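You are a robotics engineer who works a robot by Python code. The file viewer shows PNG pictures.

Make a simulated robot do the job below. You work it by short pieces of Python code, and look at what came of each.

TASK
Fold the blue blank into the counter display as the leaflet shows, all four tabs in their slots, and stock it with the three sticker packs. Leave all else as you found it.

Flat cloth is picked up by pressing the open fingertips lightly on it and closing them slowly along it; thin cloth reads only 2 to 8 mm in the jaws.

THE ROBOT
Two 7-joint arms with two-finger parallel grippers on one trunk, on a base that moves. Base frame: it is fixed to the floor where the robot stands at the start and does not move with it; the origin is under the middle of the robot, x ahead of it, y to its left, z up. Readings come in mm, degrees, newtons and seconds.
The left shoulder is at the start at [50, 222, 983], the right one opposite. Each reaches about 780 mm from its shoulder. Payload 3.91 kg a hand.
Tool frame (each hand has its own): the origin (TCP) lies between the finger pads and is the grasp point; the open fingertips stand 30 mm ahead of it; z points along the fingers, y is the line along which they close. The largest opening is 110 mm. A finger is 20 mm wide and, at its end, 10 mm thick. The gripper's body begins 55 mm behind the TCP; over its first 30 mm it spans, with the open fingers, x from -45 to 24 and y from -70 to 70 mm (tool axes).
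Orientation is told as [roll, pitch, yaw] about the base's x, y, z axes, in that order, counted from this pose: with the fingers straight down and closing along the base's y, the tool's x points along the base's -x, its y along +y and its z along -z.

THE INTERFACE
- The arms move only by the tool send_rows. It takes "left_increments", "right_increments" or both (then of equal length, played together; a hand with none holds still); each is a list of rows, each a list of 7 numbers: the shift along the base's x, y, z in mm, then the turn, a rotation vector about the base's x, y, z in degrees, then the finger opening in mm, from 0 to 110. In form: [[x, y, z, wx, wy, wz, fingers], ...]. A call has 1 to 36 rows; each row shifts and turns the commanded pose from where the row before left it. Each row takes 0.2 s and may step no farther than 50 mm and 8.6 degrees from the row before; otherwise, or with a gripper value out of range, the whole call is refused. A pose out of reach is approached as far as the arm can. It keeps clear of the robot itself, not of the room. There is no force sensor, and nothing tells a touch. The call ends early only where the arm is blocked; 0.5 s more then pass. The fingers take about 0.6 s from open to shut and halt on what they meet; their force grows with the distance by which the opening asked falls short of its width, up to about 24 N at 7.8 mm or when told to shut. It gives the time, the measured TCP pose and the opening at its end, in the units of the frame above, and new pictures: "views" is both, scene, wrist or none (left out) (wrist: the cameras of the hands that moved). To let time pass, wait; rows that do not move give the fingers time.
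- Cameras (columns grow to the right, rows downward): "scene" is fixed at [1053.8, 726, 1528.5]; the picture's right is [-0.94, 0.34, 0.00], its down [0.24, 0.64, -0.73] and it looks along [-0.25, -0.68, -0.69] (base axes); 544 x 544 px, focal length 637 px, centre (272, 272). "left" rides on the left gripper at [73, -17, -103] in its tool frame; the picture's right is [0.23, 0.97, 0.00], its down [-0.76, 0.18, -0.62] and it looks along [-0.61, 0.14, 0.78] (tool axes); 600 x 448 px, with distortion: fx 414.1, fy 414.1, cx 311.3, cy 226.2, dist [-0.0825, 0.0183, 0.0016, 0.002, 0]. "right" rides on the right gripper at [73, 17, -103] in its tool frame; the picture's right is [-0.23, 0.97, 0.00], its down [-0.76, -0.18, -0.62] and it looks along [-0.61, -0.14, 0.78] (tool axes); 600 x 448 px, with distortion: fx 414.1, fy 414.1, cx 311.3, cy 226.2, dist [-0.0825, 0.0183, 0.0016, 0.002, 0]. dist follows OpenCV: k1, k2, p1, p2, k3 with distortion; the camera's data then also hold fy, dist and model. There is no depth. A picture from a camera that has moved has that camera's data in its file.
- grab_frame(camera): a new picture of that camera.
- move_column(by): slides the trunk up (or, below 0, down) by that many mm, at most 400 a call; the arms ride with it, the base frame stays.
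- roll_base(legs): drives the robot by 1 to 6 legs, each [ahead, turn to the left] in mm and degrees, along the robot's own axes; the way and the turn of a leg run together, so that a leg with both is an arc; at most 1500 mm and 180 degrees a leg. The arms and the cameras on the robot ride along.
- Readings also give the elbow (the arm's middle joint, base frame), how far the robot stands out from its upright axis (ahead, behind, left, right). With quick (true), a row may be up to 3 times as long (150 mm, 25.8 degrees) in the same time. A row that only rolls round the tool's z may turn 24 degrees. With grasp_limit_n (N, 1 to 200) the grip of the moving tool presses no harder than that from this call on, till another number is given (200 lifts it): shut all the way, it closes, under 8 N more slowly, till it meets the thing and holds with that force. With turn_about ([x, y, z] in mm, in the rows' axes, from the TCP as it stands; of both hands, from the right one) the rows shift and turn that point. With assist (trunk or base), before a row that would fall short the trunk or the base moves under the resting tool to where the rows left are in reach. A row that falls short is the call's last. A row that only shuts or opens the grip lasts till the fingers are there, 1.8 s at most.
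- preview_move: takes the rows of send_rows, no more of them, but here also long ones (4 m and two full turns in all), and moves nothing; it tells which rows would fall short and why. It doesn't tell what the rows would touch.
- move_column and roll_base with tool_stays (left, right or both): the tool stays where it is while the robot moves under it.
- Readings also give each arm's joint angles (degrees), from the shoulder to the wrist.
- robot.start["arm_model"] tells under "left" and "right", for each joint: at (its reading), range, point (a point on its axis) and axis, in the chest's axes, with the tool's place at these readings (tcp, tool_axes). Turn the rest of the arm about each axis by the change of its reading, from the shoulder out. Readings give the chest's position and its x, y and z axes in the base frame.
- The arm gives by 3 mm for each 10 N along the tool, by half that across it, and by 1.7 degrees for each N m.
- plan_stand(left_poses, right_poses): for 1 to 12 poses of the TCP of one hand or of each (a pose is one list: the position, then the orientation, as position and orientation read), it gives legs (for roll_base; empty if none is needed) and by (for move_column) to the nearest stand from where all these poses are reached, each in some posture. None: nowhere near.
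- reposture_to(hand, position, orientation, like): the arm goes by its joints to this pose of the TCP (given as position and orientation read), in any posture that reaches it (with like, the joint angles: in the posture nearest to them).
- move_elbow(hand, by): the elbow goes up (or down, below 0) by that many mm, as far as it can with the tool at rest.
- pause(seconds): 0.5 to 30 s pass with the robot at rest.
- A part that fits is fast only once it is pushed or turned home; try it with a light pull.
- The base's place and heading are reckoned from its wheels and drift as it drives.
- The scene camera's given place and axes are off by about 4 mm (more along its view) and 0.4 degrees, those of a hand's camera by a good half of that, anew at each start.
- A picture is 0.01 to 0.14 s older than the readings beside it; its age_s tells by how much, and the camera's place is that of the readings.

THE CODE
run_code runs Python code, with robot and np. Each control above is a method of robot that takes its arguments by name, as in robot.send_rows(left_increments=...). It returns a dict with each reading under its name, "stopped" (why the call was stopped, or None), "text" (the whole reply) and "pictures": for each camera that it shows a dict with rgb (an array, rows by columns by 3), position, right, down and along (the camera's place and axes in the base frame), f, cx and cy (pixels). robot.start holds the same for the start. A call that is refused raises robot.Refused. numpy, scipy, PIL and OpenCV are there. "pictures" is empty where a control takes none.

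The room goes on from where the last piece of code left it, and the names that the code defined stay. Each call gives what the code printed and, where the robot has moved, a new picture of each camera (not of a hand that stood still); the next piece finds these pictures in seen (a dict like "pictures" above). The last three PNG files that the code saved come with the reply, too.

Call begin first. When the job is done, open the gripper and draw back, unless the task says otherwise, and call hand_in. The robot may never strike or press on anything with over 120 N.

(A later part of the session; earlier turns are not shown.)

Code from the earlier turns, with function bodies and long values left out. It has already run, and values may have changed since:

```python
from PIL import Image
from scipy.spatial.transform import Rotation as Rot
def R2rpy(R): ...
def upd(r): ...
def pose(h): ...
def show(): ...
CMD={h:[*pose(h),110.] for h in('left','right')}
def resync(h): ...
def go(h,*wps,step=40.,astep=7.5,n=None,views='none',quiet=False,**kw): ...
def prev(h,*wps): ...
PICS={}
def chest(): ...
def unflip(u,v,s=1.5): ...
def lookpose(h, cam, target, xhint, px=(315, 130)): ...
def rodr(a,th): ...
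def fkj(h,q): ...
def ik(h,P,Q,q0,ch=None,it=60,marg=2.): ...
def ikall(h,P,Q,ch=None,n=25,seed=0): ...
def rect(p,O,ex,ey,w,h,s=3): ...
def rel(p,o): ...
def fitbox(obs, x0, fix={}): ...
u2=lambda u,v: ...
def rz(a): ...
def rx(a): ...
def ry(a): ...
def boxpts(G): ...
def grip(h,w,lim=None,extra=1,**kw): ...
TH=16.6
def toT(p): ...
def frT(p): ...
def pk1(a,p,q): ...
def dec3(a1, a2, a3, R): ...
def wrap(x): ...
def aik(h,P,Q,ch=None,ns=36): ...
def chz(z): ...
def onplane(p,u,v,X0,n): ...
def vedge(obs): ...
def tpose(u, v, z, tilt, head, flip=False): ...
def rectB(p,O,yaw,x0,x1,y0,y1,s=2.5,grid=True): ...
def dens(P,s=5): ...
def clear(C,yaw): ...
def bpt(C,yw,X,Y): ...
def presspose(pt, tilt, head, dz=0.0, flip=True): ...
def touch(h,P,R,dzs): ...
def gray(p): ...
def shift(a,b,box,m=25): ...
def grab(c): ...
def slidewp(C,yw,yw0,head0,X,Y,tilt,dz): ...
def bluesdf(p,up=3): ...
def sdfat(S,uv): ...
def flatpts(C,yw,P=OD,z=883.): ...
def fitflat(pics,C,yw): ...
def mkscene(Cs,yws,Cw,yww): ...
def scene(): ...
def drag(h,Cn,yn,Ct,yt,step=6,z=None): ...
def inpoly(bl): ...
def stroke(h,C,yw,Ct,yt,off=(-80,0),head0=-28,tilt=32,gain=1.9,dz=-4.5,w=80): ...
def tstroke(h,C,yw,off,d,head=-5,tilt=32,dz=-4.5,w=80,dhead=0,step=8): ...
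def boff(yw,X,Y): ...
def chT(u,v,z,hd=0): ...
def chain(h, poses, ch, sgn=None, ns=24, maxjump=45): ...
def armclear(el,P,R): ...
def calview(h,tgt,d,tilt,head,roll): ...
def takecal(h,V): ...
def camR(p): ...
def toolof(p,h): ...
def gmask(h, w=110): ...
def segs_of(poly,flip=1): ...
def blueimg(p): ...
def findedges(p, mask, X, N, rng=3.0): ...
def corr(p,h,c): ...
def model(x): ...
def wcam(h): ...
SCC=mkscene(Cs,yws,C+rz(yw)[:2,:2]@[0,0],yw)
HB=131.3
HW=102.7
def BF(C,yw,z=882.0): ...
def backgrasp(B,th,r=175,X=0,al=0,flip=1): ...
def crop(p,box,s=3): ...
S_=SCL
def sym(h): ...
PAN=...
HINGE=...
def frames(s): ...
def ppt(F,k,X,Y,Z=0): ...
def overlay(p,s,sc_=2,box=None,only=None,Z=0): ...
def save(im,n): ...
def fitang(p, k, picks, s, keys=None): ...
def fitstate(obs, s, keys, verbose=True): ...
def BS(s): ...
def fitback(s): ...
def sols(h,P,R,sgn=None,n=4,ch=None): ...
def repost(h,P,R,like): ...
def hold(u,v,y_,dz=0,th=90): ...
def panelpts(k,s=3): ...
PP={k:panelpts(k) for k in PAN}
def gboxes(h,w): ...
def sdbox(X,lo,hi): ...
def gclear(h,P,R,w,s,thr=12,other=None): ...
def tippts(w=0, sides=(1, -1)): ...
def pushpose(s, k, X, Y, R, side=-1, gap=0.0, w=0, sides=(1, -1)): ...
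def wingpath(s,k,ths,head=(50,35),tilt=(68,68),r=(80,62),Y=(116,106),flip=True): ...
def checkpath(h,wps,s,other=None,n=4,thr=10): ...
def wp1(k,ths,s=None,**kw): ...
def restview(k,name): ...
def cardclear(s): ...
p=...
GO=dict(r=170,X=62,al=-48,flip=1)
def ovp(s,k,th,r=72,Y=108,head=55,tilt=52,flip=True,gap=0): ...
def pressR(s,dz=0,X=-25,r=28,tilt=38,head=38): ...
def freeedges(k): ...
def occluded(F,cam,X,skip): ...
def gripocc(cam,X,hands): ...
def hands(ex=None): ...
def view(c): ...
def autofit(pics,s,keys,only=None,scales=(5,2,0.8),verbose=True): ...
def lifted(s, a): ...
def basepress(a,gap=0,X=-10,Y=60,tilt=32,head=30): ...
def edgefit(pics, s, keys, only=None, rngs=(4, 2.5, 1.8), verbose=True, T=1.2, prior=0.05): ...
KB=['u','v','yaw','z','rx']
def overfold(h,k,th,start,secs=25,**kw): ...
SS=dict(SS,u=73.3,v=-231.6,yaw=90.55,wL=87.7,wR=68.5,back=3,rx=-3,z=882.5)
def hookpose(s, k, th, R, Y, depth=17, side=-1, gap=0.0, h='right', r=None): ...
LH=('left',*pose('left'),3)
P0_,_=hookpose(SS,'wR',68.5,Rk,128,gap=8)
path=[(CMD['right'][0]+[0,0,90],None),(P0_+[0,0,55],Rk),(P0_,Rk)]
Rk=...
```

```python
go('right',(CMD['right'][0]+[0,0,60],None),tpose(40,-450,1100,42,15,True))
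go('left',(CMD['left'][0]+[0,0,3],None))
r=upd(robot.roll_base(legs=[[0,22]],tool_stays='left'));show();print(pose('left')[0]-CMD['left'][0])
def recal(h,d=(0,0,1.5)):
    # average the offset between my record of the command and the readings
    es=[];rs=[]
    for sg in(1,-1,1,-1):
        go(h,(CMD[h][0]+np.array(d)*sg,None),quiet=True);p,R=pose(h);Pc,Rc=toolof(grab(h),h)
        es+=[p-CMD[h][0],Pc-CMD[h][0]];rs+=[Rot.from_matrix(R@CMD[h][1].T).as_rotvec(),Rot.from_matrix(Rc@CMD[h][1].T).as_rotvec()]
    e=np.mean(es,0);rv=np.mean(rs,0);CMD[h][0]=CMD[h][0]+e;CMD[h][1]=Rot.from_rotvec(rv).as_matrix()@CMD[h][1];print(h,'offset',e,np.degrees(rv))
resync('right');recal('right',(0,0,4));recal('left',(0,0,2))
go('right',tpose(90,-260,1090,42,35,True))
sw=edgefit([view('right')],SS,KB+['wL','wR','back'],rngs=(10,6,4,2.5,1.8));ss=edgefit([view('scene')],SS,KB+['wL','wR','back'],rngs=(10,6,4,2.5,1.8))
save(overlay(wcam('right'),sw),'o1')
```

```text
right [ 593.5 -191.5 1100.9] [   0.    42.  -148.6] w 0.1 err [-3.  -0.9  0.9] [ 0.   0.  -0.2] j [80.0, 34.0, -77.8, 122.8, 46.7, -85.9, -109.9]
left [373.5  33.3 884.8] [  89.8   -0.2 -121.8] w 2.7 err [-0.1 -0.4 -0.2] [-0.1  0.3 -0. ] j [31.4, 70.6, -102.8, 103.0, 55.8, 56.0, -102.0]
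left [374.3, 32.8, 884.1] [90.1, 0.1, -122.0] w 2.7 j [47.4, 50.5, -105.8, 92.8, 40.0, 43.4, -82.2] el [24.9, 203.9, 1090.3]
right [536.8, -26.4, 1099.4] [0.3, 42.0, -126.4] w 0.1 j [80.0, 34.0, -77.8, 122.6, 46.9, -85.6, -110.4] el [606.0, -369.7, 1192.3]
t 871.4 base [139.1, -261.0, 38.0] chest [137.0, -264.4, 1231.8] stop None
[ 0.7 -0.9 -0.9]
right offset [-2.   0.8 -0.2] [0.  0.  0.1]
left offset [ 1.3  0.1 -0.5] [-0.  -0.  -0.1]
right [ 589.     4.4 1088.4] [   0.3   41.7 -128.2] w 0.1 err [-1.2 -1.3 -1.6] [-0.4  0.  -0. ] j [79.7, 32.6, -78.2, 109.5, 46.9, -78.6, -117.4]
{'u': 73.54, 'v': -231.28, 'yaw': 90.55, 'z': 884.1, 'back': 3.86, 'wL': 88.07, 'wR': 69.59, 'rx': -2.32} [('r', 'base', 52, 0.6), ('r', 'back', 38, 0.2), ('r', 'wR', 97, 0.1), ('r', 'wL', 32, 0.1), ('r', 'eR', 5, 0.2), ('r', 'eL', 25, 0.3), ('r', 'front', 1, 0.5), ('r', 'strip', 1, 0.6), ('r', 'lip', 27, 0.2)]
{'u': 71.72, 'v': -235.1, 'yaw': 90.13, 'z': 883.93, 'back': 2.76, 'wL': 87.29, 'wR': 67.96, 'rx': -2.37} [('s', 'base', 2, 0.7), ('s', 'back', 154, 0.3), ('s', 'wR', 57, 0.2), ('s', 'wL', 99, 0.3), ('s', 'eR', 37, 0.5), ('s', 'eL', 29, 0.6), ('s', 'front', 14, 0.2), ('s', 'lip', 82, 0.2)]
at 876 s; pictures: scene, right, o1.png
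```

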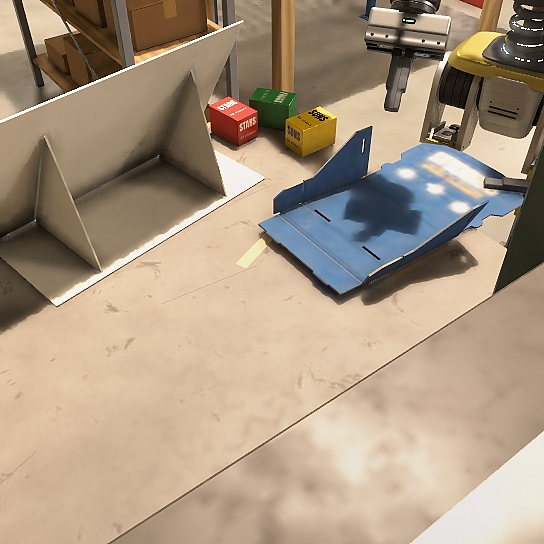

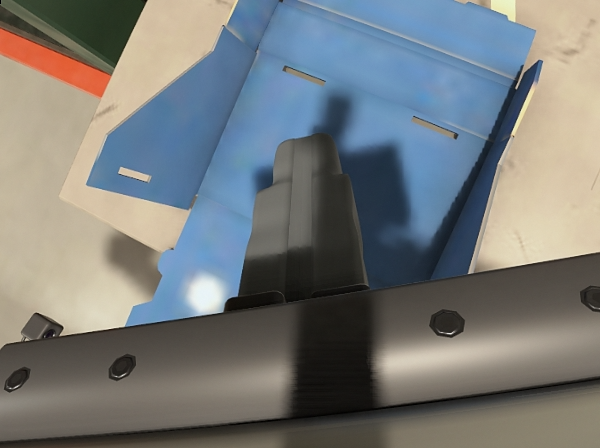

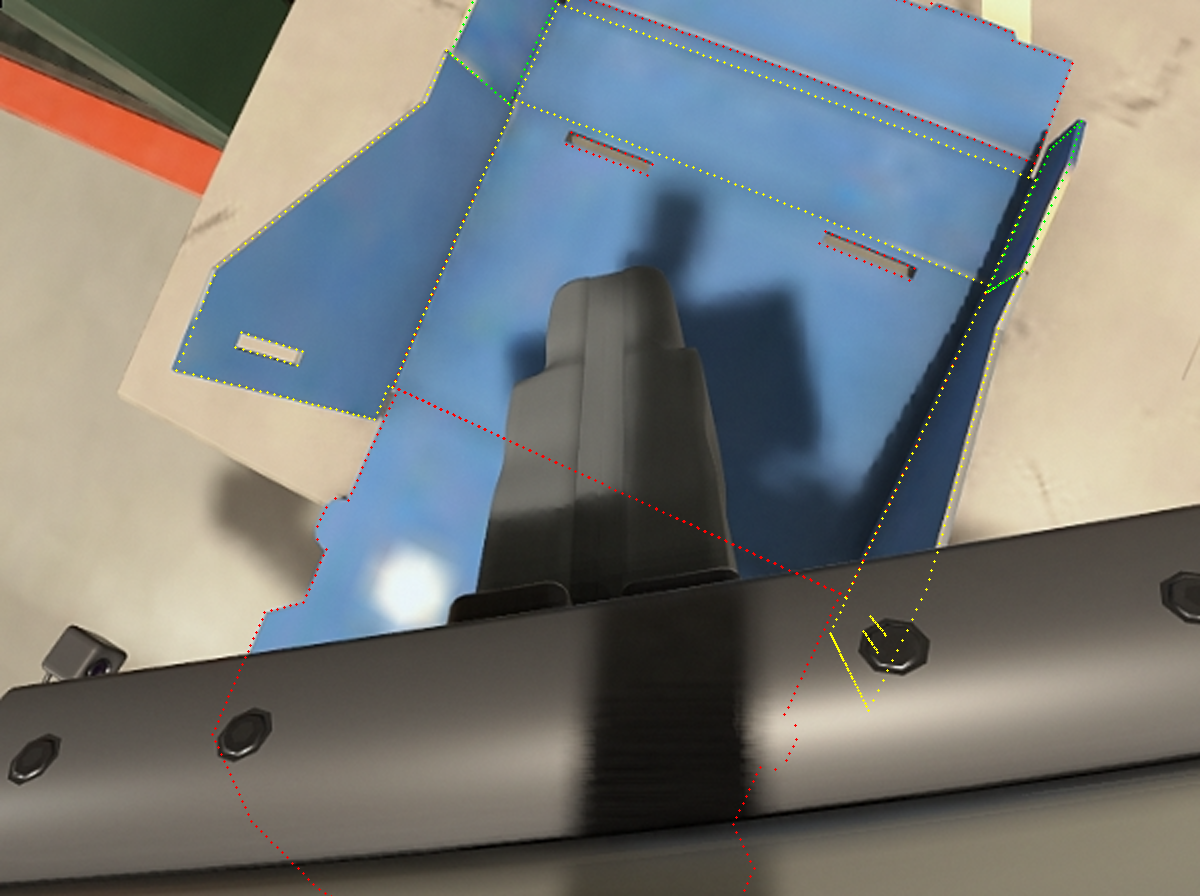

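```python
def rereg(sw,ss):
    global SCC
    Z=rz(sw['yaw']-ss['yaw']);a=frT([ss['u'],ss['v'],0]);b=frT([sw['u'],sw['v'],0])
    SCC=dict(position=b+Z@(SCC['position']-a),right=Z@SCC['right'],down=Z@SCC['down'],along=Z@SCC['along'])
rereg(dict(sw,yaw=90.3),ss)
go('left',(CMD['left'][0]+[0,0,-2.5],None))
SS=dict(SS,u=73.3,v=-231.5,yaw=90.4,z=882.3,rx=-1.5,back=1.5,wR=68.8)
Rk=tpose(0,0,0,44,32,True)[1]
HK={th:hookpose(SS,'wR',th,Rk,124,depth=18) for th in list(range(64,120,4))}
def hk(th): 
    ks=sorted(HK);return np.array([np.interp(th,ks,[HK[k][0][i] for k in ks]) for i in range(3)]),Rk
P0_=hk(64)[0]+rz(TH)[:,1]*3
LH=('left',*pose('left'),3)
path=[(P0_+[0,0,55],Rk),(P0_,Rk)];print(checkpath('right',path,SS,LH,thr=15,n=6))
go('right',*path,step=20)
def hookfold(th,start,secs=25):
    go('right',*[hk(t) for t in np.linspace(start,th,max(2,int((th-start)/3)))],step=5)
    upd(robot.pause(seconds=secs));PICS['held']=view('right');PICS['helds']=view('scene')
    a=edgefit([PICS['held'],PICS['helds']],dict(SS,wR=th),KB+['wR','back'],rngs=(8,6,4,2.5,1.8))
    go('right',*[hk(t) for t in np.linspace(th-3,max(64,th*0.76-8),8)],step=6,quiet=True);upd(robot.pause(seconds=0.6))
    PICS['rest']=view('right');b=edgefit([PICS['rest']],dict(SS,wR=a['wR']*0.763),KB+['wR','back'],rngs=(6,4,2.5,1.8))
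    edgefit([view('scene')],dict(SS,wR=a['wR']*0.763),KB+['wR','back','wL'],rngs=(6,4,2.5,1.8))
    save(np.vstack([overlay(PICS['held'],a,2,(0,0,600,300),only=['wR','base','back']),overlay(PICS['rest'],b,2,(0,0,600,300),only=['wR','base','back'])]),'o1')
    return a,b
a,b=hookfold(106,66)
```

```text
left [374.6  33.9 882.4] [  90.1    0.  -122. ] w 2.7 err [-0.3  0.2  0.4] [-0.  -0.  -0.1] j [47.1, 50.3, -105.7, 92.2, 39.8, 43.7, -82.0]
{'fin+:wR': 7.3, 'tip+:wR': 15.0}
right [507.2 183.9 975. ] [   0.1   43.9 -131.1] w 0.1 err [ 1.4  1.5 -1.3] [-0.1  0.   0.2] j [71.5, -7.4, -88.2, 63.8, 30.4, -66.8, -108.9]
right [525.4 114.3 983.5] [   0.    44.  -131.2] w 0.1 err [-1.  -0.2  1.3] [0.  0.  0.2] j [71.2, 7.6, -88.2, 85.7, 29.3, -72.8, -105.4]
{'u': 72.78, 'v': -232.4, 'yaw': 90.13, 'z': 880.34, 'back': 2.2, 'wL': 87.7, 'wR': 98.8, 'rx': -1.94} [('r', 'base', 27, 1.2), ('s', 'base', 2, 0.5), ('s', 'back', 130, 0.2), ('s', 'wR', 49, 0.2), ('s', 'wL', 98, 0.3), ('s', 'eR', 38, 0.2), ('s', 'eL', 29, 0.5), ('s', 'front', 15, 0.1), ('s', 'lip', 81, 0.2)]
{'u': 128.94, 'v': -238.75, 'yaw': 90.33, 'z': 786.39, 'back': 1.5, 'wL': 87.7, 'wR': 84.0, 'rx': -2.32} [('r', 'base', 13, 0.1), ('r', 'front', 8, 0.1)]
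{'u': 72.86, 'v': -231.62, 'yaw': 90.16, 'z': 880.32, 'back': 2.38, 'wL': 87.37, 'wR': 76.41, 'rx': -1.55} [('s', 'base', 2, 0.6), ('s', 'back', 109, 0.3), ('s', 'wR', 52, 0.2), ('s', 'wL', 101, 0.3), ('s', 'eR', 41, 0.4), ('s', 'eL', 29, 0.6), ('s', 'front', 14, 0.2), ('s', 'lip', 82, 0.2)]
at 915 s; pictures: scene, right, o1.png
```

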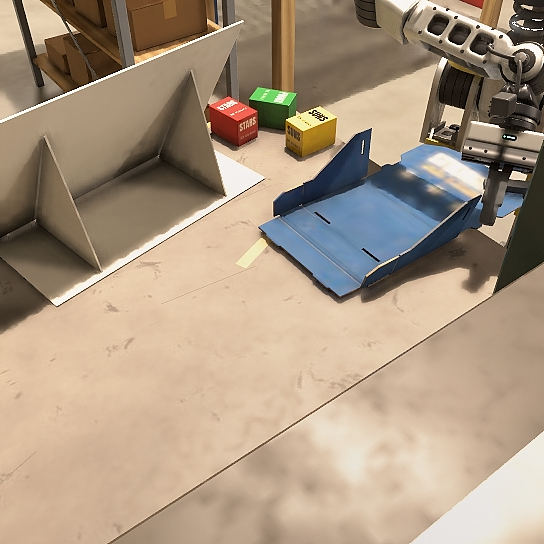

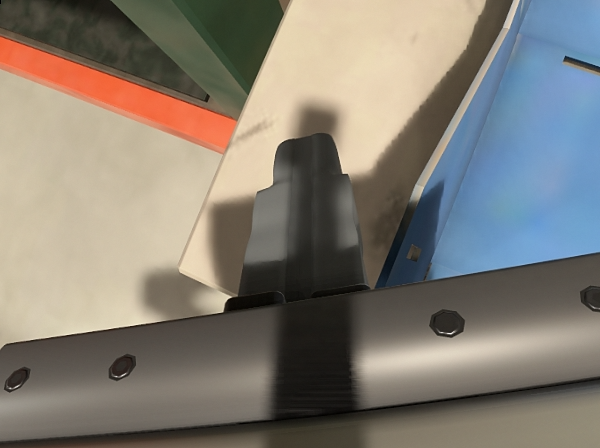

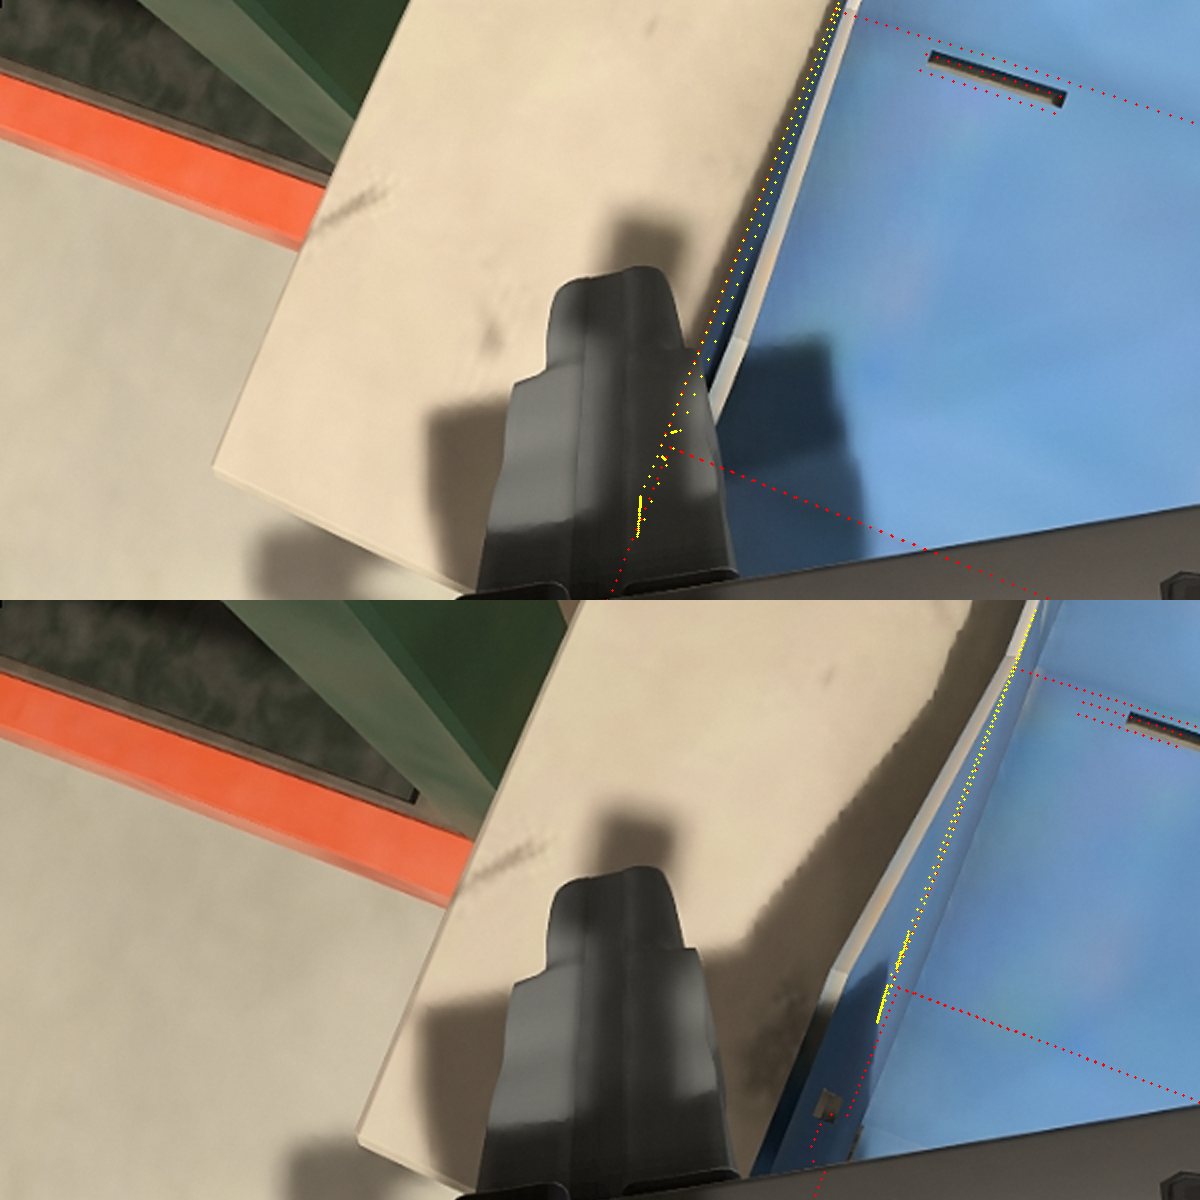

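```python
import inspect
print(SS)
print(CMD)
show()
```

```text
{'u': 73.3, 'v': -231.5, 'yaw': 90.4, 'z': 882.3, 'back': 1.5, 'wL': 87.7, 'wR': 68.8, 'rx': -1.5}
{'left': [array([374.9,  33.7, 882. ]), array([[ 0.5, -0. ,  0.8],
       [ 0.8,  0. , -0.5],
       [ 0. ,  1. ,  0. ]]), 0.0], 'right': [array([510.4, 166.9, 981.6]), array([[ 0.5,  0.8,  0.5],
       [ 0.5, -0.7,  0.5],
       [ 0.7, -0. , -0.7]]), 0.0]}
left [374.4, 33.7, 882.1] [90.1, 0.1, -122.0] w 2.7 j [47.0, 50.2, -105.6, 92.2, 39.8, 43.7, -82.1] el [24.1, 203.1, 1089.3]
right [508.9, 167.4, 982.5] [0.0, 43.9, -131.2] w 0.1 j [71.7, -3.5, -87.8, 70.3, 30.3, -69.3, -108.0] el [512.5, -203.7, 1141.4]
t 914.8 base [139.1, -261.0, 38.0] chest [136.9, -264.5, 1231.8] stop None
at 915 s; pictures: none, as the robot has not moved
```

```python
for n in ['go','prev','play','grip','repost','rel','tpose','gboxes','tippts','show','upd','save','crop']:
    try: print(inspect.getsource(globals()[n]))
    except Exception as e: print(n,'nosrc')
print(HINGE); print({k:[np.round(np.array(P),1).tolist() for P in v] for k,v in PAN.items()})
p=view('scene');save(crop(p,(100,120,544,544),2),'s');save(view('right')['rgb'],'r');save(view('left')['rgb'],'l')
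```

```text
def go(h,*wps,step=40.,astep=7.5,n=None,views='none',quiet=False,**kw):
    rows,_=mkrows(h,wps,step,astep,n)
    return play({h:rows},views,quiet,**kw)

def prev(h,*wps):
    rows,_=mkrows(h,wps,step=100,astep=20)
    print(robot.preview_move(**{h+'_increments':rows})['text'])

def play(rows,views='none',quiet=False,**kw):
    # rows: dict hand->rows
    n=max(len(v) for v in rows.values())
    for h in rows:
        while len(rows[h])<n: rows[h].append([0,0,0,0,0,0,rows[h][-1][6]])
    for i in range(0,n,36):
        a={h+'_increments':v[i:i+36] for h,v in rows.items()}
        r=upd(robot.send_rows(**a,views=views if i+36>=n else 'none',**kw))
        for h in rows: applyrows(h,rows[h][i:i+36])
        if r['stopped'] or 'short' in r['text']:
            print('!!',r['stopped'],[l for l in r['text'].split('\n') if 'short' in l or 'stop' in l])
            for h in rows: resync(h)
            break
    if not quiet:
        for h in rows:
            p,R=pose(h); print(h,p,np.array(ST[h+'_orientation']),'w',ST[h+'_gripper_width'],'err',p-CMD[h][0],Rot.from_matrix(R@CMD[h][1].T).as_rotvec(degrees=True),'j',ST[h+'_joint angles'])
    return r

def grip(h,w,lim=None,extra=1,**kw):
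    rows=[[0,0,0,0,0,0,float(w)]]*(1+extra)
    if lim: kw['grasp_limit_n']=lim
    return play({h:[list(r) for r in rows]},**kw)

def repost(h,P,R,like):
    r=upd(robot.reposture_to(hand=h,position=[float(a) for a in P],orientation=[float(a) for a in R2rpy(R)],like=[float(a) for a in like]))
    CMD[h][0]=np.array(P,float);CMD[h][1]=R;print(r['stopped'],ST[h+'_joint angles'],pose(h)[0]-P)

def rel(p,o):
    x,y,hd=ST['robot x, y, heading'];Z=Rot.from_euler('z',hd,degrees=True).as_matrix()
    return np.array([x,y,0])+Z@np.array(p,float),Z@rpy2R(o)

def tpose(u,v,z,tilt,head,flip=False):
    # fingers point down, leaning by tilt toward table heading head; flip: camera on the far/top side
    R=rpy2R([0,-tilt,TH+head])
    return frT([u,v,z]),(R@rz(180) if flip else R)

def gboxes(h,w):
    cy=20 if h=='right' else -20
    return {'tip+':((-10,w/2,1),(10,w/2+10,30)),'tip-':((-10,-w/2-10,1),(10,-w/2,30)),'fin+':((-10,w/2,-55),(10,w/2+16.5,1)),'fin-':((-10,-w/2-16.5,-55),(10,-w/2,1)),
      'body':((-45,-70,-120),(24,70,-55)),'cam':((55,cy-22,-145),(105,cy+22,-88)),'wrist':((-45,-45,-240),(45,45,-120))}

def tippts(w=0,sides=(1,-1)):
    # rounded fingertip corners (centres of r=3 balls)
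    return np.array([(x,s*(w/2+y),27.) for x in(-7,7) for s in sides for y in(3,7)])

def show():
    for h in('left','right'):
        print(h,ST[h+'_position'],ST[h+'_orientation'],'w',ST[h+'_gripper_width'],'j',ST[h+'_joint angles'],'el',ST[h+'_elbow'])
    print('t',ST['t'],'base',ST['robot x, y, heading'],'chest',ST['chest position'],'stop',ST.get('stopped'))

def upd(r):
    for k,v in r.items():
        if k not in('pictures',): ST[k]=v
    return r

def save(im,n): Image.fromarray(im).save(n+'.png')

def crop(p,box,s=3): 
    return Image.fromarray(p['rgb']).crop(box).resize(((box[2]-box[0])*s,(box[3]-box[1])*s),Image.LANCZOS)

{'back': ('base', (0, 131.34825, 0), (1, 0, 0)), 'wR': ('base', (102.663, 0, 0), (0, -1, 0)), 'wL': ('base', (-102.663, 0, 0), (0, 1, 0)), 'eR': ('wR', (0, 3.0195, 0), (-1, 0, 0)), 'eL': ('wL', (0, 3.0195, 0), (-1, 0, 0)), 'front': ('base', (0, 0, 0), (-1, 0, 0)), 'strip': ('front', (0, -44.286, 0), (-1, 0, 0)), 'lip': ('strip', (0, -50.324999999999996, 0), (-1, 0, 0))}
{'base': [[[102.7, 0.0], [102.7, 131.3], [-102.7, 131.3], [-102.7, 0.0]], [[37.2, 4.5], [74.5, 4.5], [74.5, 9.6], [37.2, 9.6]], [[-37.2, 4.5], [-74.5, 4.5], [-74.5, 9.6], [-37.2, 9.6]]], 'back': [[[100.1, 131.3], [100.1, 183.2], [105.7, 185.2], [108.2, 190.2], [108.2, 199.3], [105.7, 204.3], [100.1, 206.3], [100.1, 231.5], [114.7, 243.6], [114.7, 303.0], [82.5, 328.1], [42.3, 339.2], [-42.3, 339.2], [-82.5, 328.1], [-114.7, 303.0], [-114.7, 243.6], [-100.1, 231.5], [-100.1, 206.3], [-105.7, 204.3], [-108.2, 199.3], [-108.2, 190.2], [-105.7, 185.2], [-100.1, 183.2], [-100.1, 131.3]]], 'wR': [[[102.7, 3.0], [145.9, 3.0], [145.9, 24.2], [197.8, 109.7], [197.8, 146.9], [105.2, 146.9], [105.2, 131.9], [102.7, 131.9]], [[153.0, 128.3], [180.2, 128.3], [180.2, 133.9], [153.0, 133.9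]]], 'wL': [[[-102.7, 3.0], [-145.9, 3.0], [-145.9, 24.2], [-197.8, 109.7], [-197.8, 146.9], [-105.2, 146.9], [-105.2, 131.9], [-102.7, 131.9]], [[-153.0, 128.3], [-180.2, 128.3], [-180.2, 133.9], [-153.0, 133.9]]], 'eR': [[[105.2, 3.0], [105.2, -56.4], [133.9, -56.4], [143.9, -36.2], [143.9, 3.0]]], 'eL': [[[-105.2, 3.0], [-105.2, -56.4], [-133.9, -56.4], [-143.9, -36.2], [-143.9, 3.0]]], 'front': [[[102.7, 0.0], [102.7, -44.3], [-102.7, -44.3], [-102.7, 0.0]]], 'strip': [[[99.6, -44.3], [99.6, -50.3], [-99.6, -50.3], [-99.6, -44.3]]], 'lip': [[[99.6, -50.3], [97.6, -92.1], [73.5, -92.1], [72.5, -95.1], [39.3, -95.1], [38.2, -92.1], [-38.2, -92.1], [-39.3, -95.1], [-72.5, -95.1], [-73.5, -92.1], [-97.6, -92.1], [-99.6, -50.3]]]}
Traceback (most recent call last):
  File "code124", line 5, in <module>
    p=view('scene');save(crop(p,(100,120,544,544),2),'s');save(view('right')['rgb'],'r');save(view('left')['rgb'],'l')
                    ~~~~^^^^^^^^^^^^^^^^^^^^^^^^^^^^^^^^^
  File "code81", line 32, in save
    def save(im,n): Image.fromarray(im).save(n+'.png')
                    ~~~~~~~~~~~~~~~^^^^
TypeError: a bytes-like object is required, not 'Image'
at 915 s; pictures: none, as the robot has not moved
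```

```python
def save(im,n): Image.fromarray(np.asarray(im)).save(n+'.png')
p=view('scene');save(crop(p,(100,120,544,544),2),'s');save(view('right')['rgb'],'r');save(view('left')['rgb'],'l')
```

```text
at 915 s; pictures: s.png, r.png, l.png
```

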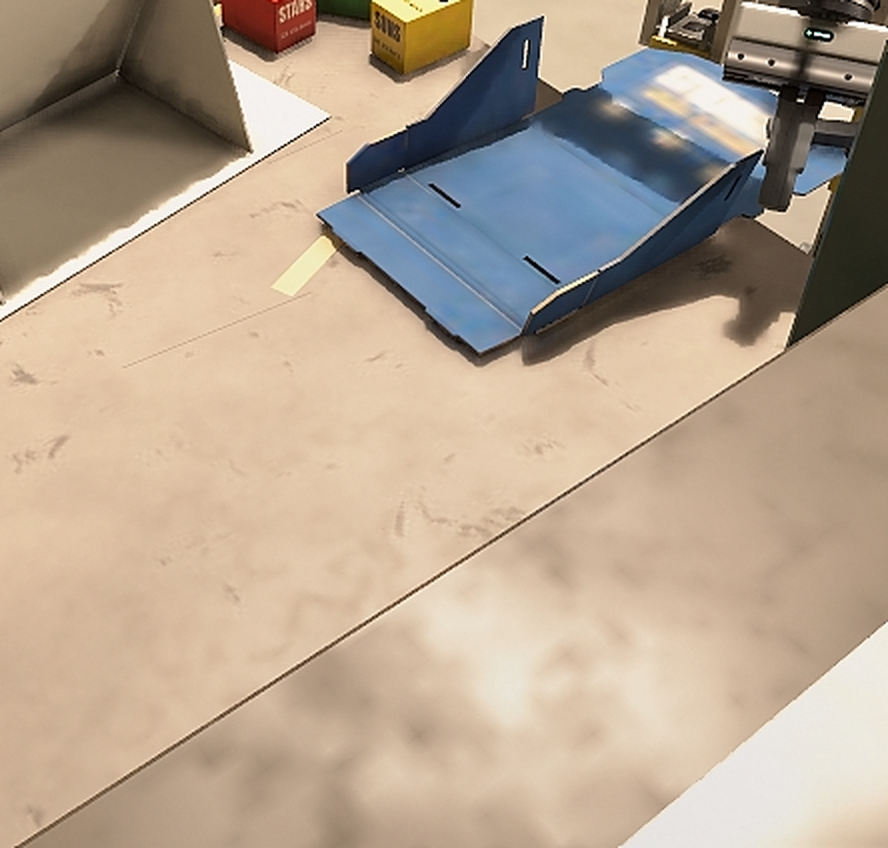

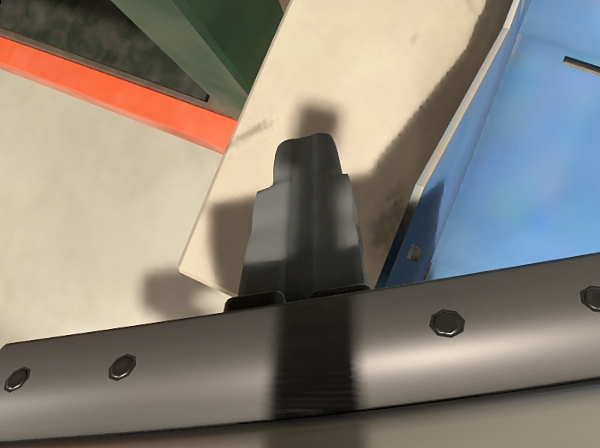

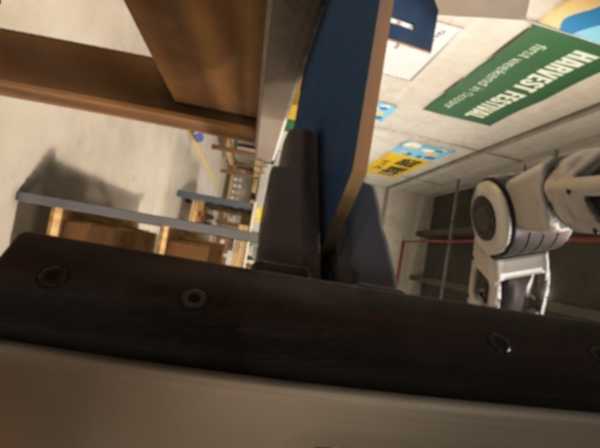

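```python
print(sorted(HK))
a,b=hookfold(114,72)
```

```text
[64, 68, 72, 76, 80, 84, 88, 92, 96, 100, 104, 108, 112, 116]
right [529.4 102.6 979.9] [  -0.1   44.1 -131.2] w 0.1 err [-0.7 -0.1  2.2] [ 0.1 -0.   0.3] j [70.5, 10.2, -88.4, 88.8, 28.6, -73.0, -104.8]
{'u': 73.65, 'v': -231.58, 'yaw': 90.26, 'z': 880.32, 'back': 2.6, 'wL': 87.7, 'wR': 109.46, 'rx': -2.05} [('r', 'base', 26, 1.2), ('r', 'wR', 28, 0.5), ('s', 'base', 2, 0.3), ('s', 'back', 131, 0.2), ('s', 'wR', 48, 0.8), ('s', 'wL', 100, 0.2), ('s', 'eR', 37, 0.6), ('s', 'eL', 30, 0.5), ('s', 'front', 15, 0.6), ('s', 'strip', 1, 0.2), ('s', 'lip', 82, 0.2)]
{'u': 84.18, 'v': -234.32, 'yaw': 89.97, 'z': 910.69, 'back': 1.5, 'wL': 87.7, 'wR': 83.52, 'rx': 18.45} [('r', 'base', 22, 0.1), ('r', 'front', 9, 0.2)]
{'u': 72.88, 'v': -231.64, 'yaw': 90.15, 'z': 880.26, 'back': 2.11, 'wL': 87.35, 'wR': 83.89, 'rx': -1.31} [('s', 'base', 2, 0.4), ('s', 'back', 110, 0.2), ('s', 'wR', 55, 0.1), ('s', 'wL', 100, 0.3), ('s', 'eR', 44, 0.3), ('s', 'eL', 29, 0.6), ('s', 'front', 15, 0.1), ('s', 'lip', 82, 0.2)]
at 950 s; pictures: scene, right, o1.png
```

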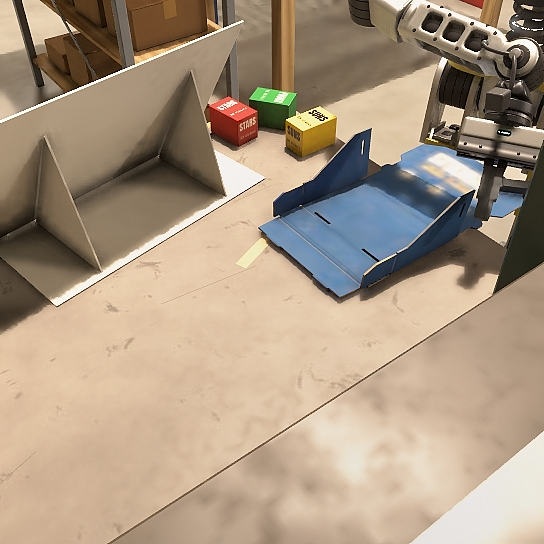

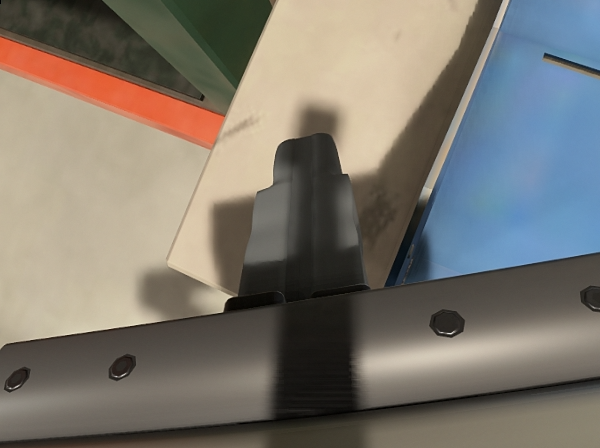

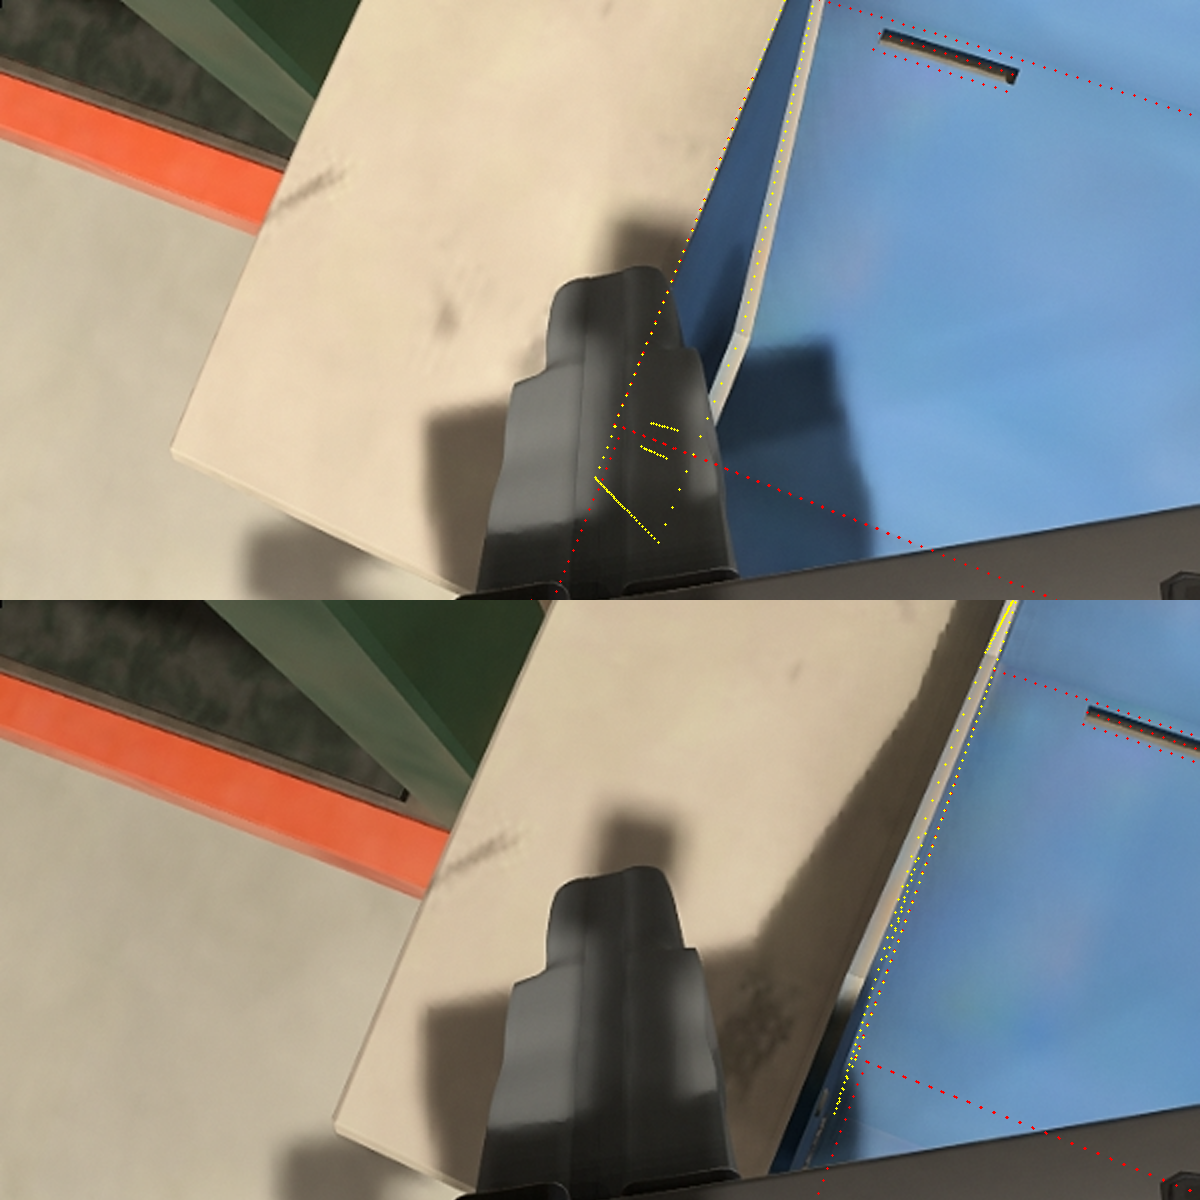

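```python
SS=edgefit([view('scene')],dict(SS,wR=84,wL=87.4),KB+['wR','back','wL'])
# stand panel near edge + supports, in table coords
STP=np.array([np.array([215+(198-215)*f,-590+110*f,881+265*f])+np.array([415,73,0])*g for f in np.linspace(0,1,20) for g in np.linspace(0,1,30)])
def standclear(h,P,R,w):
    X=(np.array([frT(q) for q in STP])-P)@R
    return round(float(min(sdbox(X,lo,hi).min() for lo,hi in gboxes(h,w).values())))
def raisepose(th,P0,R0,s):
    O,Rb=BF((s['u'],s['v']),s['yaw']);c=O+Rb@[0,HB,0];Q=rodr(Rb[:,0],np.radians(th))
    return c+Q@(P0-c),Q@R0
L0=(CMD['left'][0].copy(),CMD['left'][1].copy())
s0=dict(SS,z=882.,rx=0,back=0)
for Y in (60,85):
  for tilt,head in ((0,0),(15,0),(15,45),(20,90)):
    for roll in (0,45,90,135,180,225,270,315):
        R=tpose(0,0,0,tilt,head)[1]@rz(roll)
        try: P,R=hookpose(s0,'wL',79,R,Y,depth=15,side=1)
        except Exception as e: continue
        w={}
        for th in (0,45,70,80,90):
            Pl,Rl=raisepose(th,*L0,s0)
            for k,d in gclear('right',P,R,0,dict(s0,wL=79,back=th),15,('left',Pl,Rl,3)).items():
                if k.split(':')[1]!='wL' or k[:3] not in('tip','fin'): w[k]=min(d,w.get(k,99))
        if not w: print(Y,tilt,head,roll,toT(P).round(),standclear('right',P,R,0),[(np.round(a[0]).tolist(),np.round(a[1],0)) for a in sols('right',P,R,n=2)])
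```

```text
{'u': 72.85, 'v': -231.65, 'yaw': 90.16, 'z': 880.23, 'back': 2.13, 'wL': 87.3, 'wR': 83.9, 'rx': -1.31} [('s', 'base', 2, 0.4), ('s', 'back', 111, 0.2), ('s', 'wR', 55, 0.2), ('s', 'wL', 99, 0.3), ('s', 'eR', 44, 0.3), ('s', 'eL', 29, 0.6), ('s', 'front', 15, 0.1), ('s', 'lip', 82, 0.2)]
60 0 0 180 [ 134. -333.  961.] 104 [([90, 25, -107, 71, 96, -74, -114], np.int64(40)), ([90, 25, -107, 71, -84, 74, 66], np.int64(40))]
60 20 90 270 [ 134. -339.  960.] 31 [([83, 39, -96, 81, 96, -60, -119], np.int64(51)), ([83, 39, -96, 81, -84, 60, 61], np.int64(51))]
at 950 s; pictures: none, as the robot has not moved
```

```python
Rv=tpose(0,0,0,0,0,True)[1]
s0=dict(SS,z=881.5,rx=-1,back=1.5)
Pa,_=hookpose(s0,'wL',90,Rv,62,depth=15,side=1,gap=6);Pb,_=hookpose(s0,'wL',78.5,Rv,62,depth=15,side=1)
print(toT(Pa),toT(Pb))
p0=CMD['right'][0]
wps=[(p0+[0,0,50],None),(frT([120,-220,1045]),tpose(0,0,0,22,16,True)[1]),(Pa+[0,0,80],Rv),(Pa,Rv)]
print(checkpath('right',wps,SS,('left',*CMD['left'][:2],3)));prev('right',*wps)
```

```text
[ 130.7 -316.4  963.8] [ 130.8 -333.2  962.4]
{'tip+:wL': 9.1, 'fin+:wL': 8.4}
every row is in reach
at 950 s; pictures: scene
```

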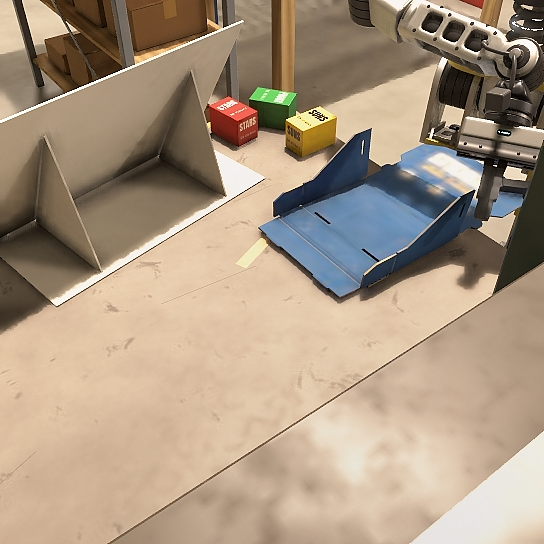

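```python
go('right',*wps,step=25)
go('right',(Pb,Rv),step=4)
s=edgefit([view('scene'),view('right')],dict(SS,wL=79),KB+['wR','back','wL'],rngs=(6,4,2.5,1.8));show()
wl=[raisepose(t,*L0,s0) for t in range(6,91,6)]
prev('left',*wl)
print(toT(wl[-1][0]),sols('left',*wl[-1],n=2))
```

```text
right [644.7 -36.4 963.8] [  -0.1   -0.1 -163.3] w 0.1 err [-0.6  0.2  0. ] [0.1 0.1 0.1] j [69.5, 22.0, -69.6, 69.5, 68.0, -94.3, -115.7]
right [649.5 -51.4 963.8] [  -0.2   -0.1 -163.4] w 0.1 err [-0.6  1.3  1.4] [ 0.2  0.2 -0. ] j [68.7, 24.9, -69.1, 72.4, 68.2, -94.4, -115.7]
{'u': 73.1, 'v': -231.85, 'yaw': 90.21, 'z': 881.25, 'back': 1.57, 'wL': 80.39, 'wR': 84.13, 'rx': -1.29} [('s', 'base', 28, 0.2), ('s', 'back', 155, 0.3), ('s', 'wR', 64, 0.2), ('s', 'wL', 50, 0.3), ('s', 'eR', 44, 0.4), ('s', 'eL', 28, 0.7), ('s', 'front', 14, 0.1), ('s', 'lip', 81, 0.2), ('r', 'base', 7, 0.6), ('r', 'back', 16, 0.1), ('r', 'wR', 13, 0.5)]
left [374.5, 33.5, 882.2] [90.1, 0.1, -122.1] w 2.7 j [47.1, 50.3, -105.7, 92.4, 39.7, 43.7, -82.0] el [22.2, 202.5, 1088.6]
right [649.5, -51.4, 963.8] [-0.2, -0.1, -163.4] w 0.1 j [68.7, 24.9, -69.1, 72.4, 68.2, -94.4, -115.7] el [586.3, -334.3, 1140.4]
t 954.5 base [139.1, -261.0, 38.0] chest [136.1, -264.5, 1231.0] stop None
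every row is in reach
[  62.1 -171.2 1052.4] [([91, 20, -106, 55, -30, 72, 90], 41, [-218.0, 16.0, 1233.0]), ([87, 20, -95, 55, -40, 75, 94], 40, [-221.0, 19.0, 1213.0])]
at 955 s; pictures: scene, right
```

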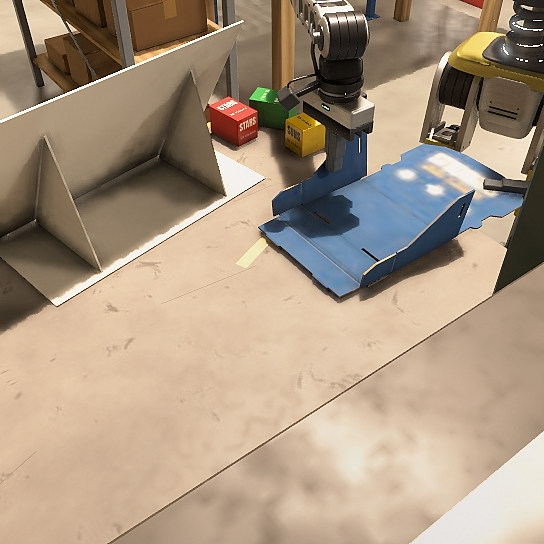

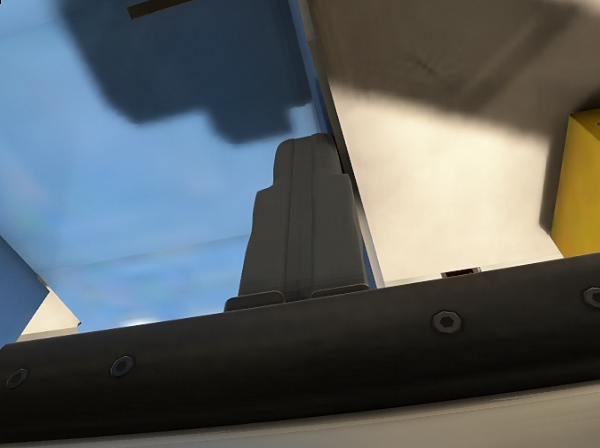

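```python
go('left',*[raisepose(t,*L0,s0) for t in range(3,67,3)],step=15)
s=edgefit([view('scene'),view('right')],dict(SS,wL=80,back=66,rx=0,z=882),KB+['ry','wR','back','wL'],rngs=(6,4,2.5,1.8));show()
```

```text
left [ 470.7   63.1 1039.3] [ 34.5 -43.5 -98.4] w 2.7 err [-1.   0.2  1.6] [-0.2 -0.3  0. ] j [116.5, 26.8, -147.2, 94.8, 20.8, 35.9, 35.3]
{'u': 73.47, 'v': -232.95, 'yaw': 89.89, 'z': 880.3, 'back': 65.2, 'wL': 79.5, 'wR': 83.83, 'rx': 0.26, 'ry': -0.21} [('s', 'base', 49, 0.5), ('s', 'back', 104, 0.4), ('s', 'wR', 76, 0.2), ('s', 'wL', 38, 0.3), ('s', 'eR', 38, 0.4), ('s', 'eL', 28, 0.5), ('s', 'front', 14, 0.1), ('s', 'lip', 82, 0.2), ('r', 'base', 4, 0.1), ('r', 'back', 1, 0.4), ('r', 'wR', 1, 0.8)]
left [470.7, 63.1, 1039.3] [34.5, -43.5, -98.4] w 2.7 j [116.5, 26.8, -147.2, 94.8, 20.8, 35.9, 35.3] el [161.5, 195.1, 1338.8]
right [649.1, -51.5, 963.8] [-0.1, -0.1, -163.3] w 0.1 j [68.6, 24.8, -69.2, 72.3, 68.2, -94.2, -115.8] el [585.8, -332.5, 1138.1]
t 959.9 base [139.1, -261.0, 38.0] chest [136.8, -263.9, 1233.4] stop None
at 960 s; pictures: scene, left
```

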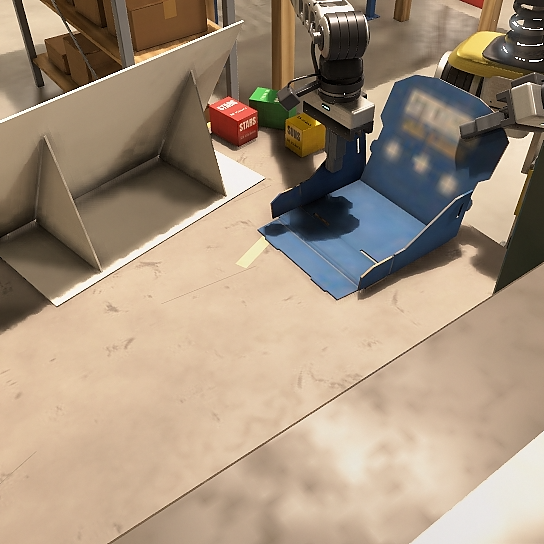

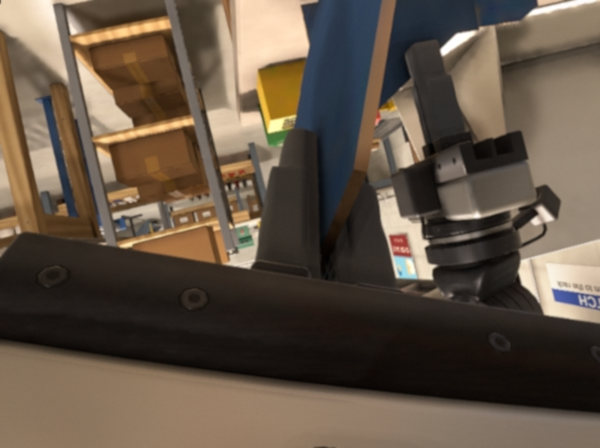

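```python
go('left',*[raisepose(t,*L0,s0) for t in range(68,83,2)],step=4)
s=edgefit([view('scene')],dict(s,back=82),KB+['ry','wR','back','wL'],rngs=(6,4,2.5,1.8))
save(crop(view('scene'),(240,60,544,320),3),'s')
```

```text
left [ 517.3   76.9 1052.9] [ 14.9 -48.7 -83.7] w 4.6 err [1.9 0.8 2.1] [-0.4 -1.9  0.7] j [105.1, 24.1, -129.1, 73.2, -6.6, 54.1, 71.7]
{'u': 88.75, 'v': -239.39, 'yaw': 87.24, 'z': 883.25, 'back': 72.65, 'wL': 81.74, 'wR': 84.29, 'rx': 2.25, 'ry': 0.66} [('s', 'base', 43, 0.9), ('s', 'back', 56, 0.2), ('s', 'wR', 78, 0.2), ('s', 'wL', 40, 0.5), ('s', 'eR', 40, 0.5), ('s', 'eL', 23, 0.3), ('s', 'front', 14, 0.3), ('s', 'strip', 1, 0.3), ('s', 'lip', 71, 0.2)]
at 963 s; pictures: scene, left, s.png
```

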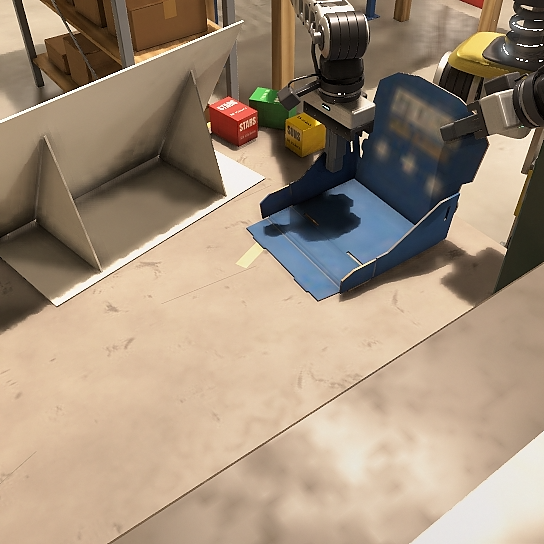

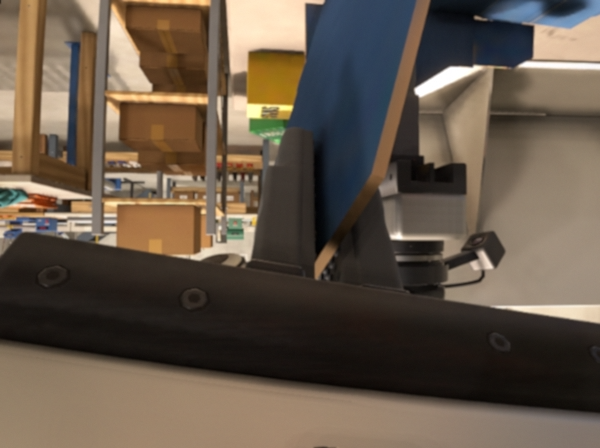

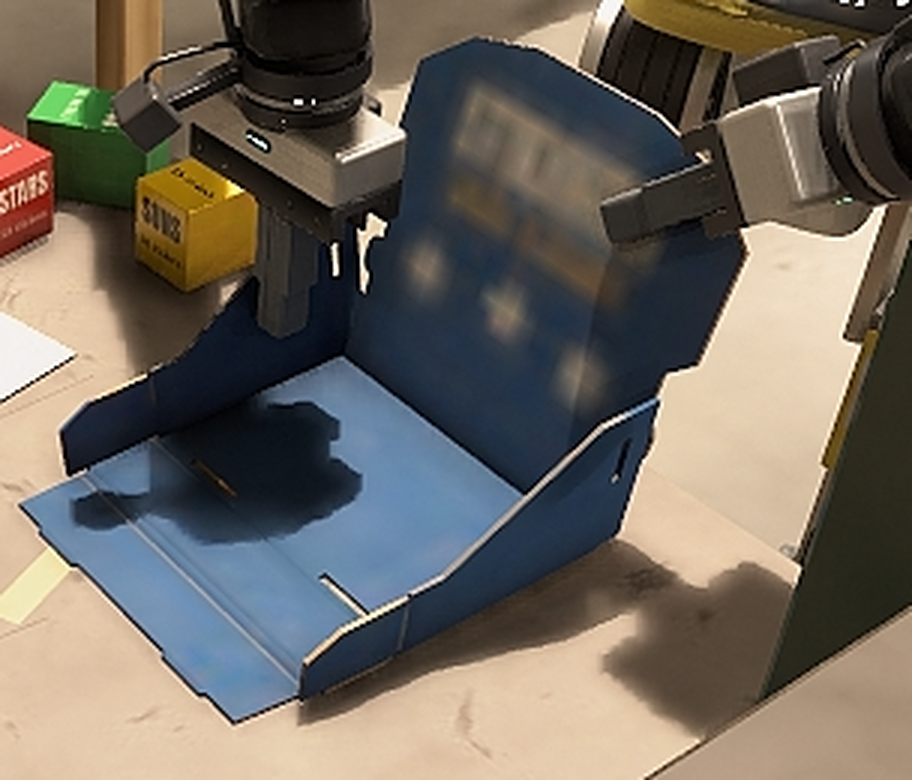

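```python
go('left',*[raisepose(t,*L0,s0) for t in range(80,65,-2)],step=4)
s=edgefit([view('scene')],dict(s,u=74,v=-233,yaw=89.9,z=881,rx=0,ry=0,back=66),KB+['ry','wR','back','wL'],rngs=(8,6,4,2.5,1.8))
save(overlay(view('scene'),s,3,(240,60,544,320)),'s')
```

```text
left [ 469.8   63.  1037.3] [ 34.5 -43.1 -98.2] w 2.6 err [-1.9  0.1 -0.4] [ 0.2 -0.4  0.2] j [104.2, 38.3, -125.5, 95.2, -16.8, 35.0, 63.6]
{'u': 71.31, 'v': -235.79, 'yaw': 89.54, 'z': 879.56, 'back': 64.71, 'wL': 79.03, 'wR': 83.38, 'rx': 0.55, 'ry': 0.35} [('s', 'base', 48, 0.5), ('s', 'back', 99, 0.3), ('s', 'wR', 74, 0.2), ('s', 'wL', 33, 0.3), ('s', 'eR', 40, 0.3), ('s', 'eL', 27, 0.5), ('s', 'front', 14, 0.3), ('s', 'strip', 1, 0.0), ('s', 'lip', 81, 0.2)]
at 967 s; pictures: scene, left, s.png
```

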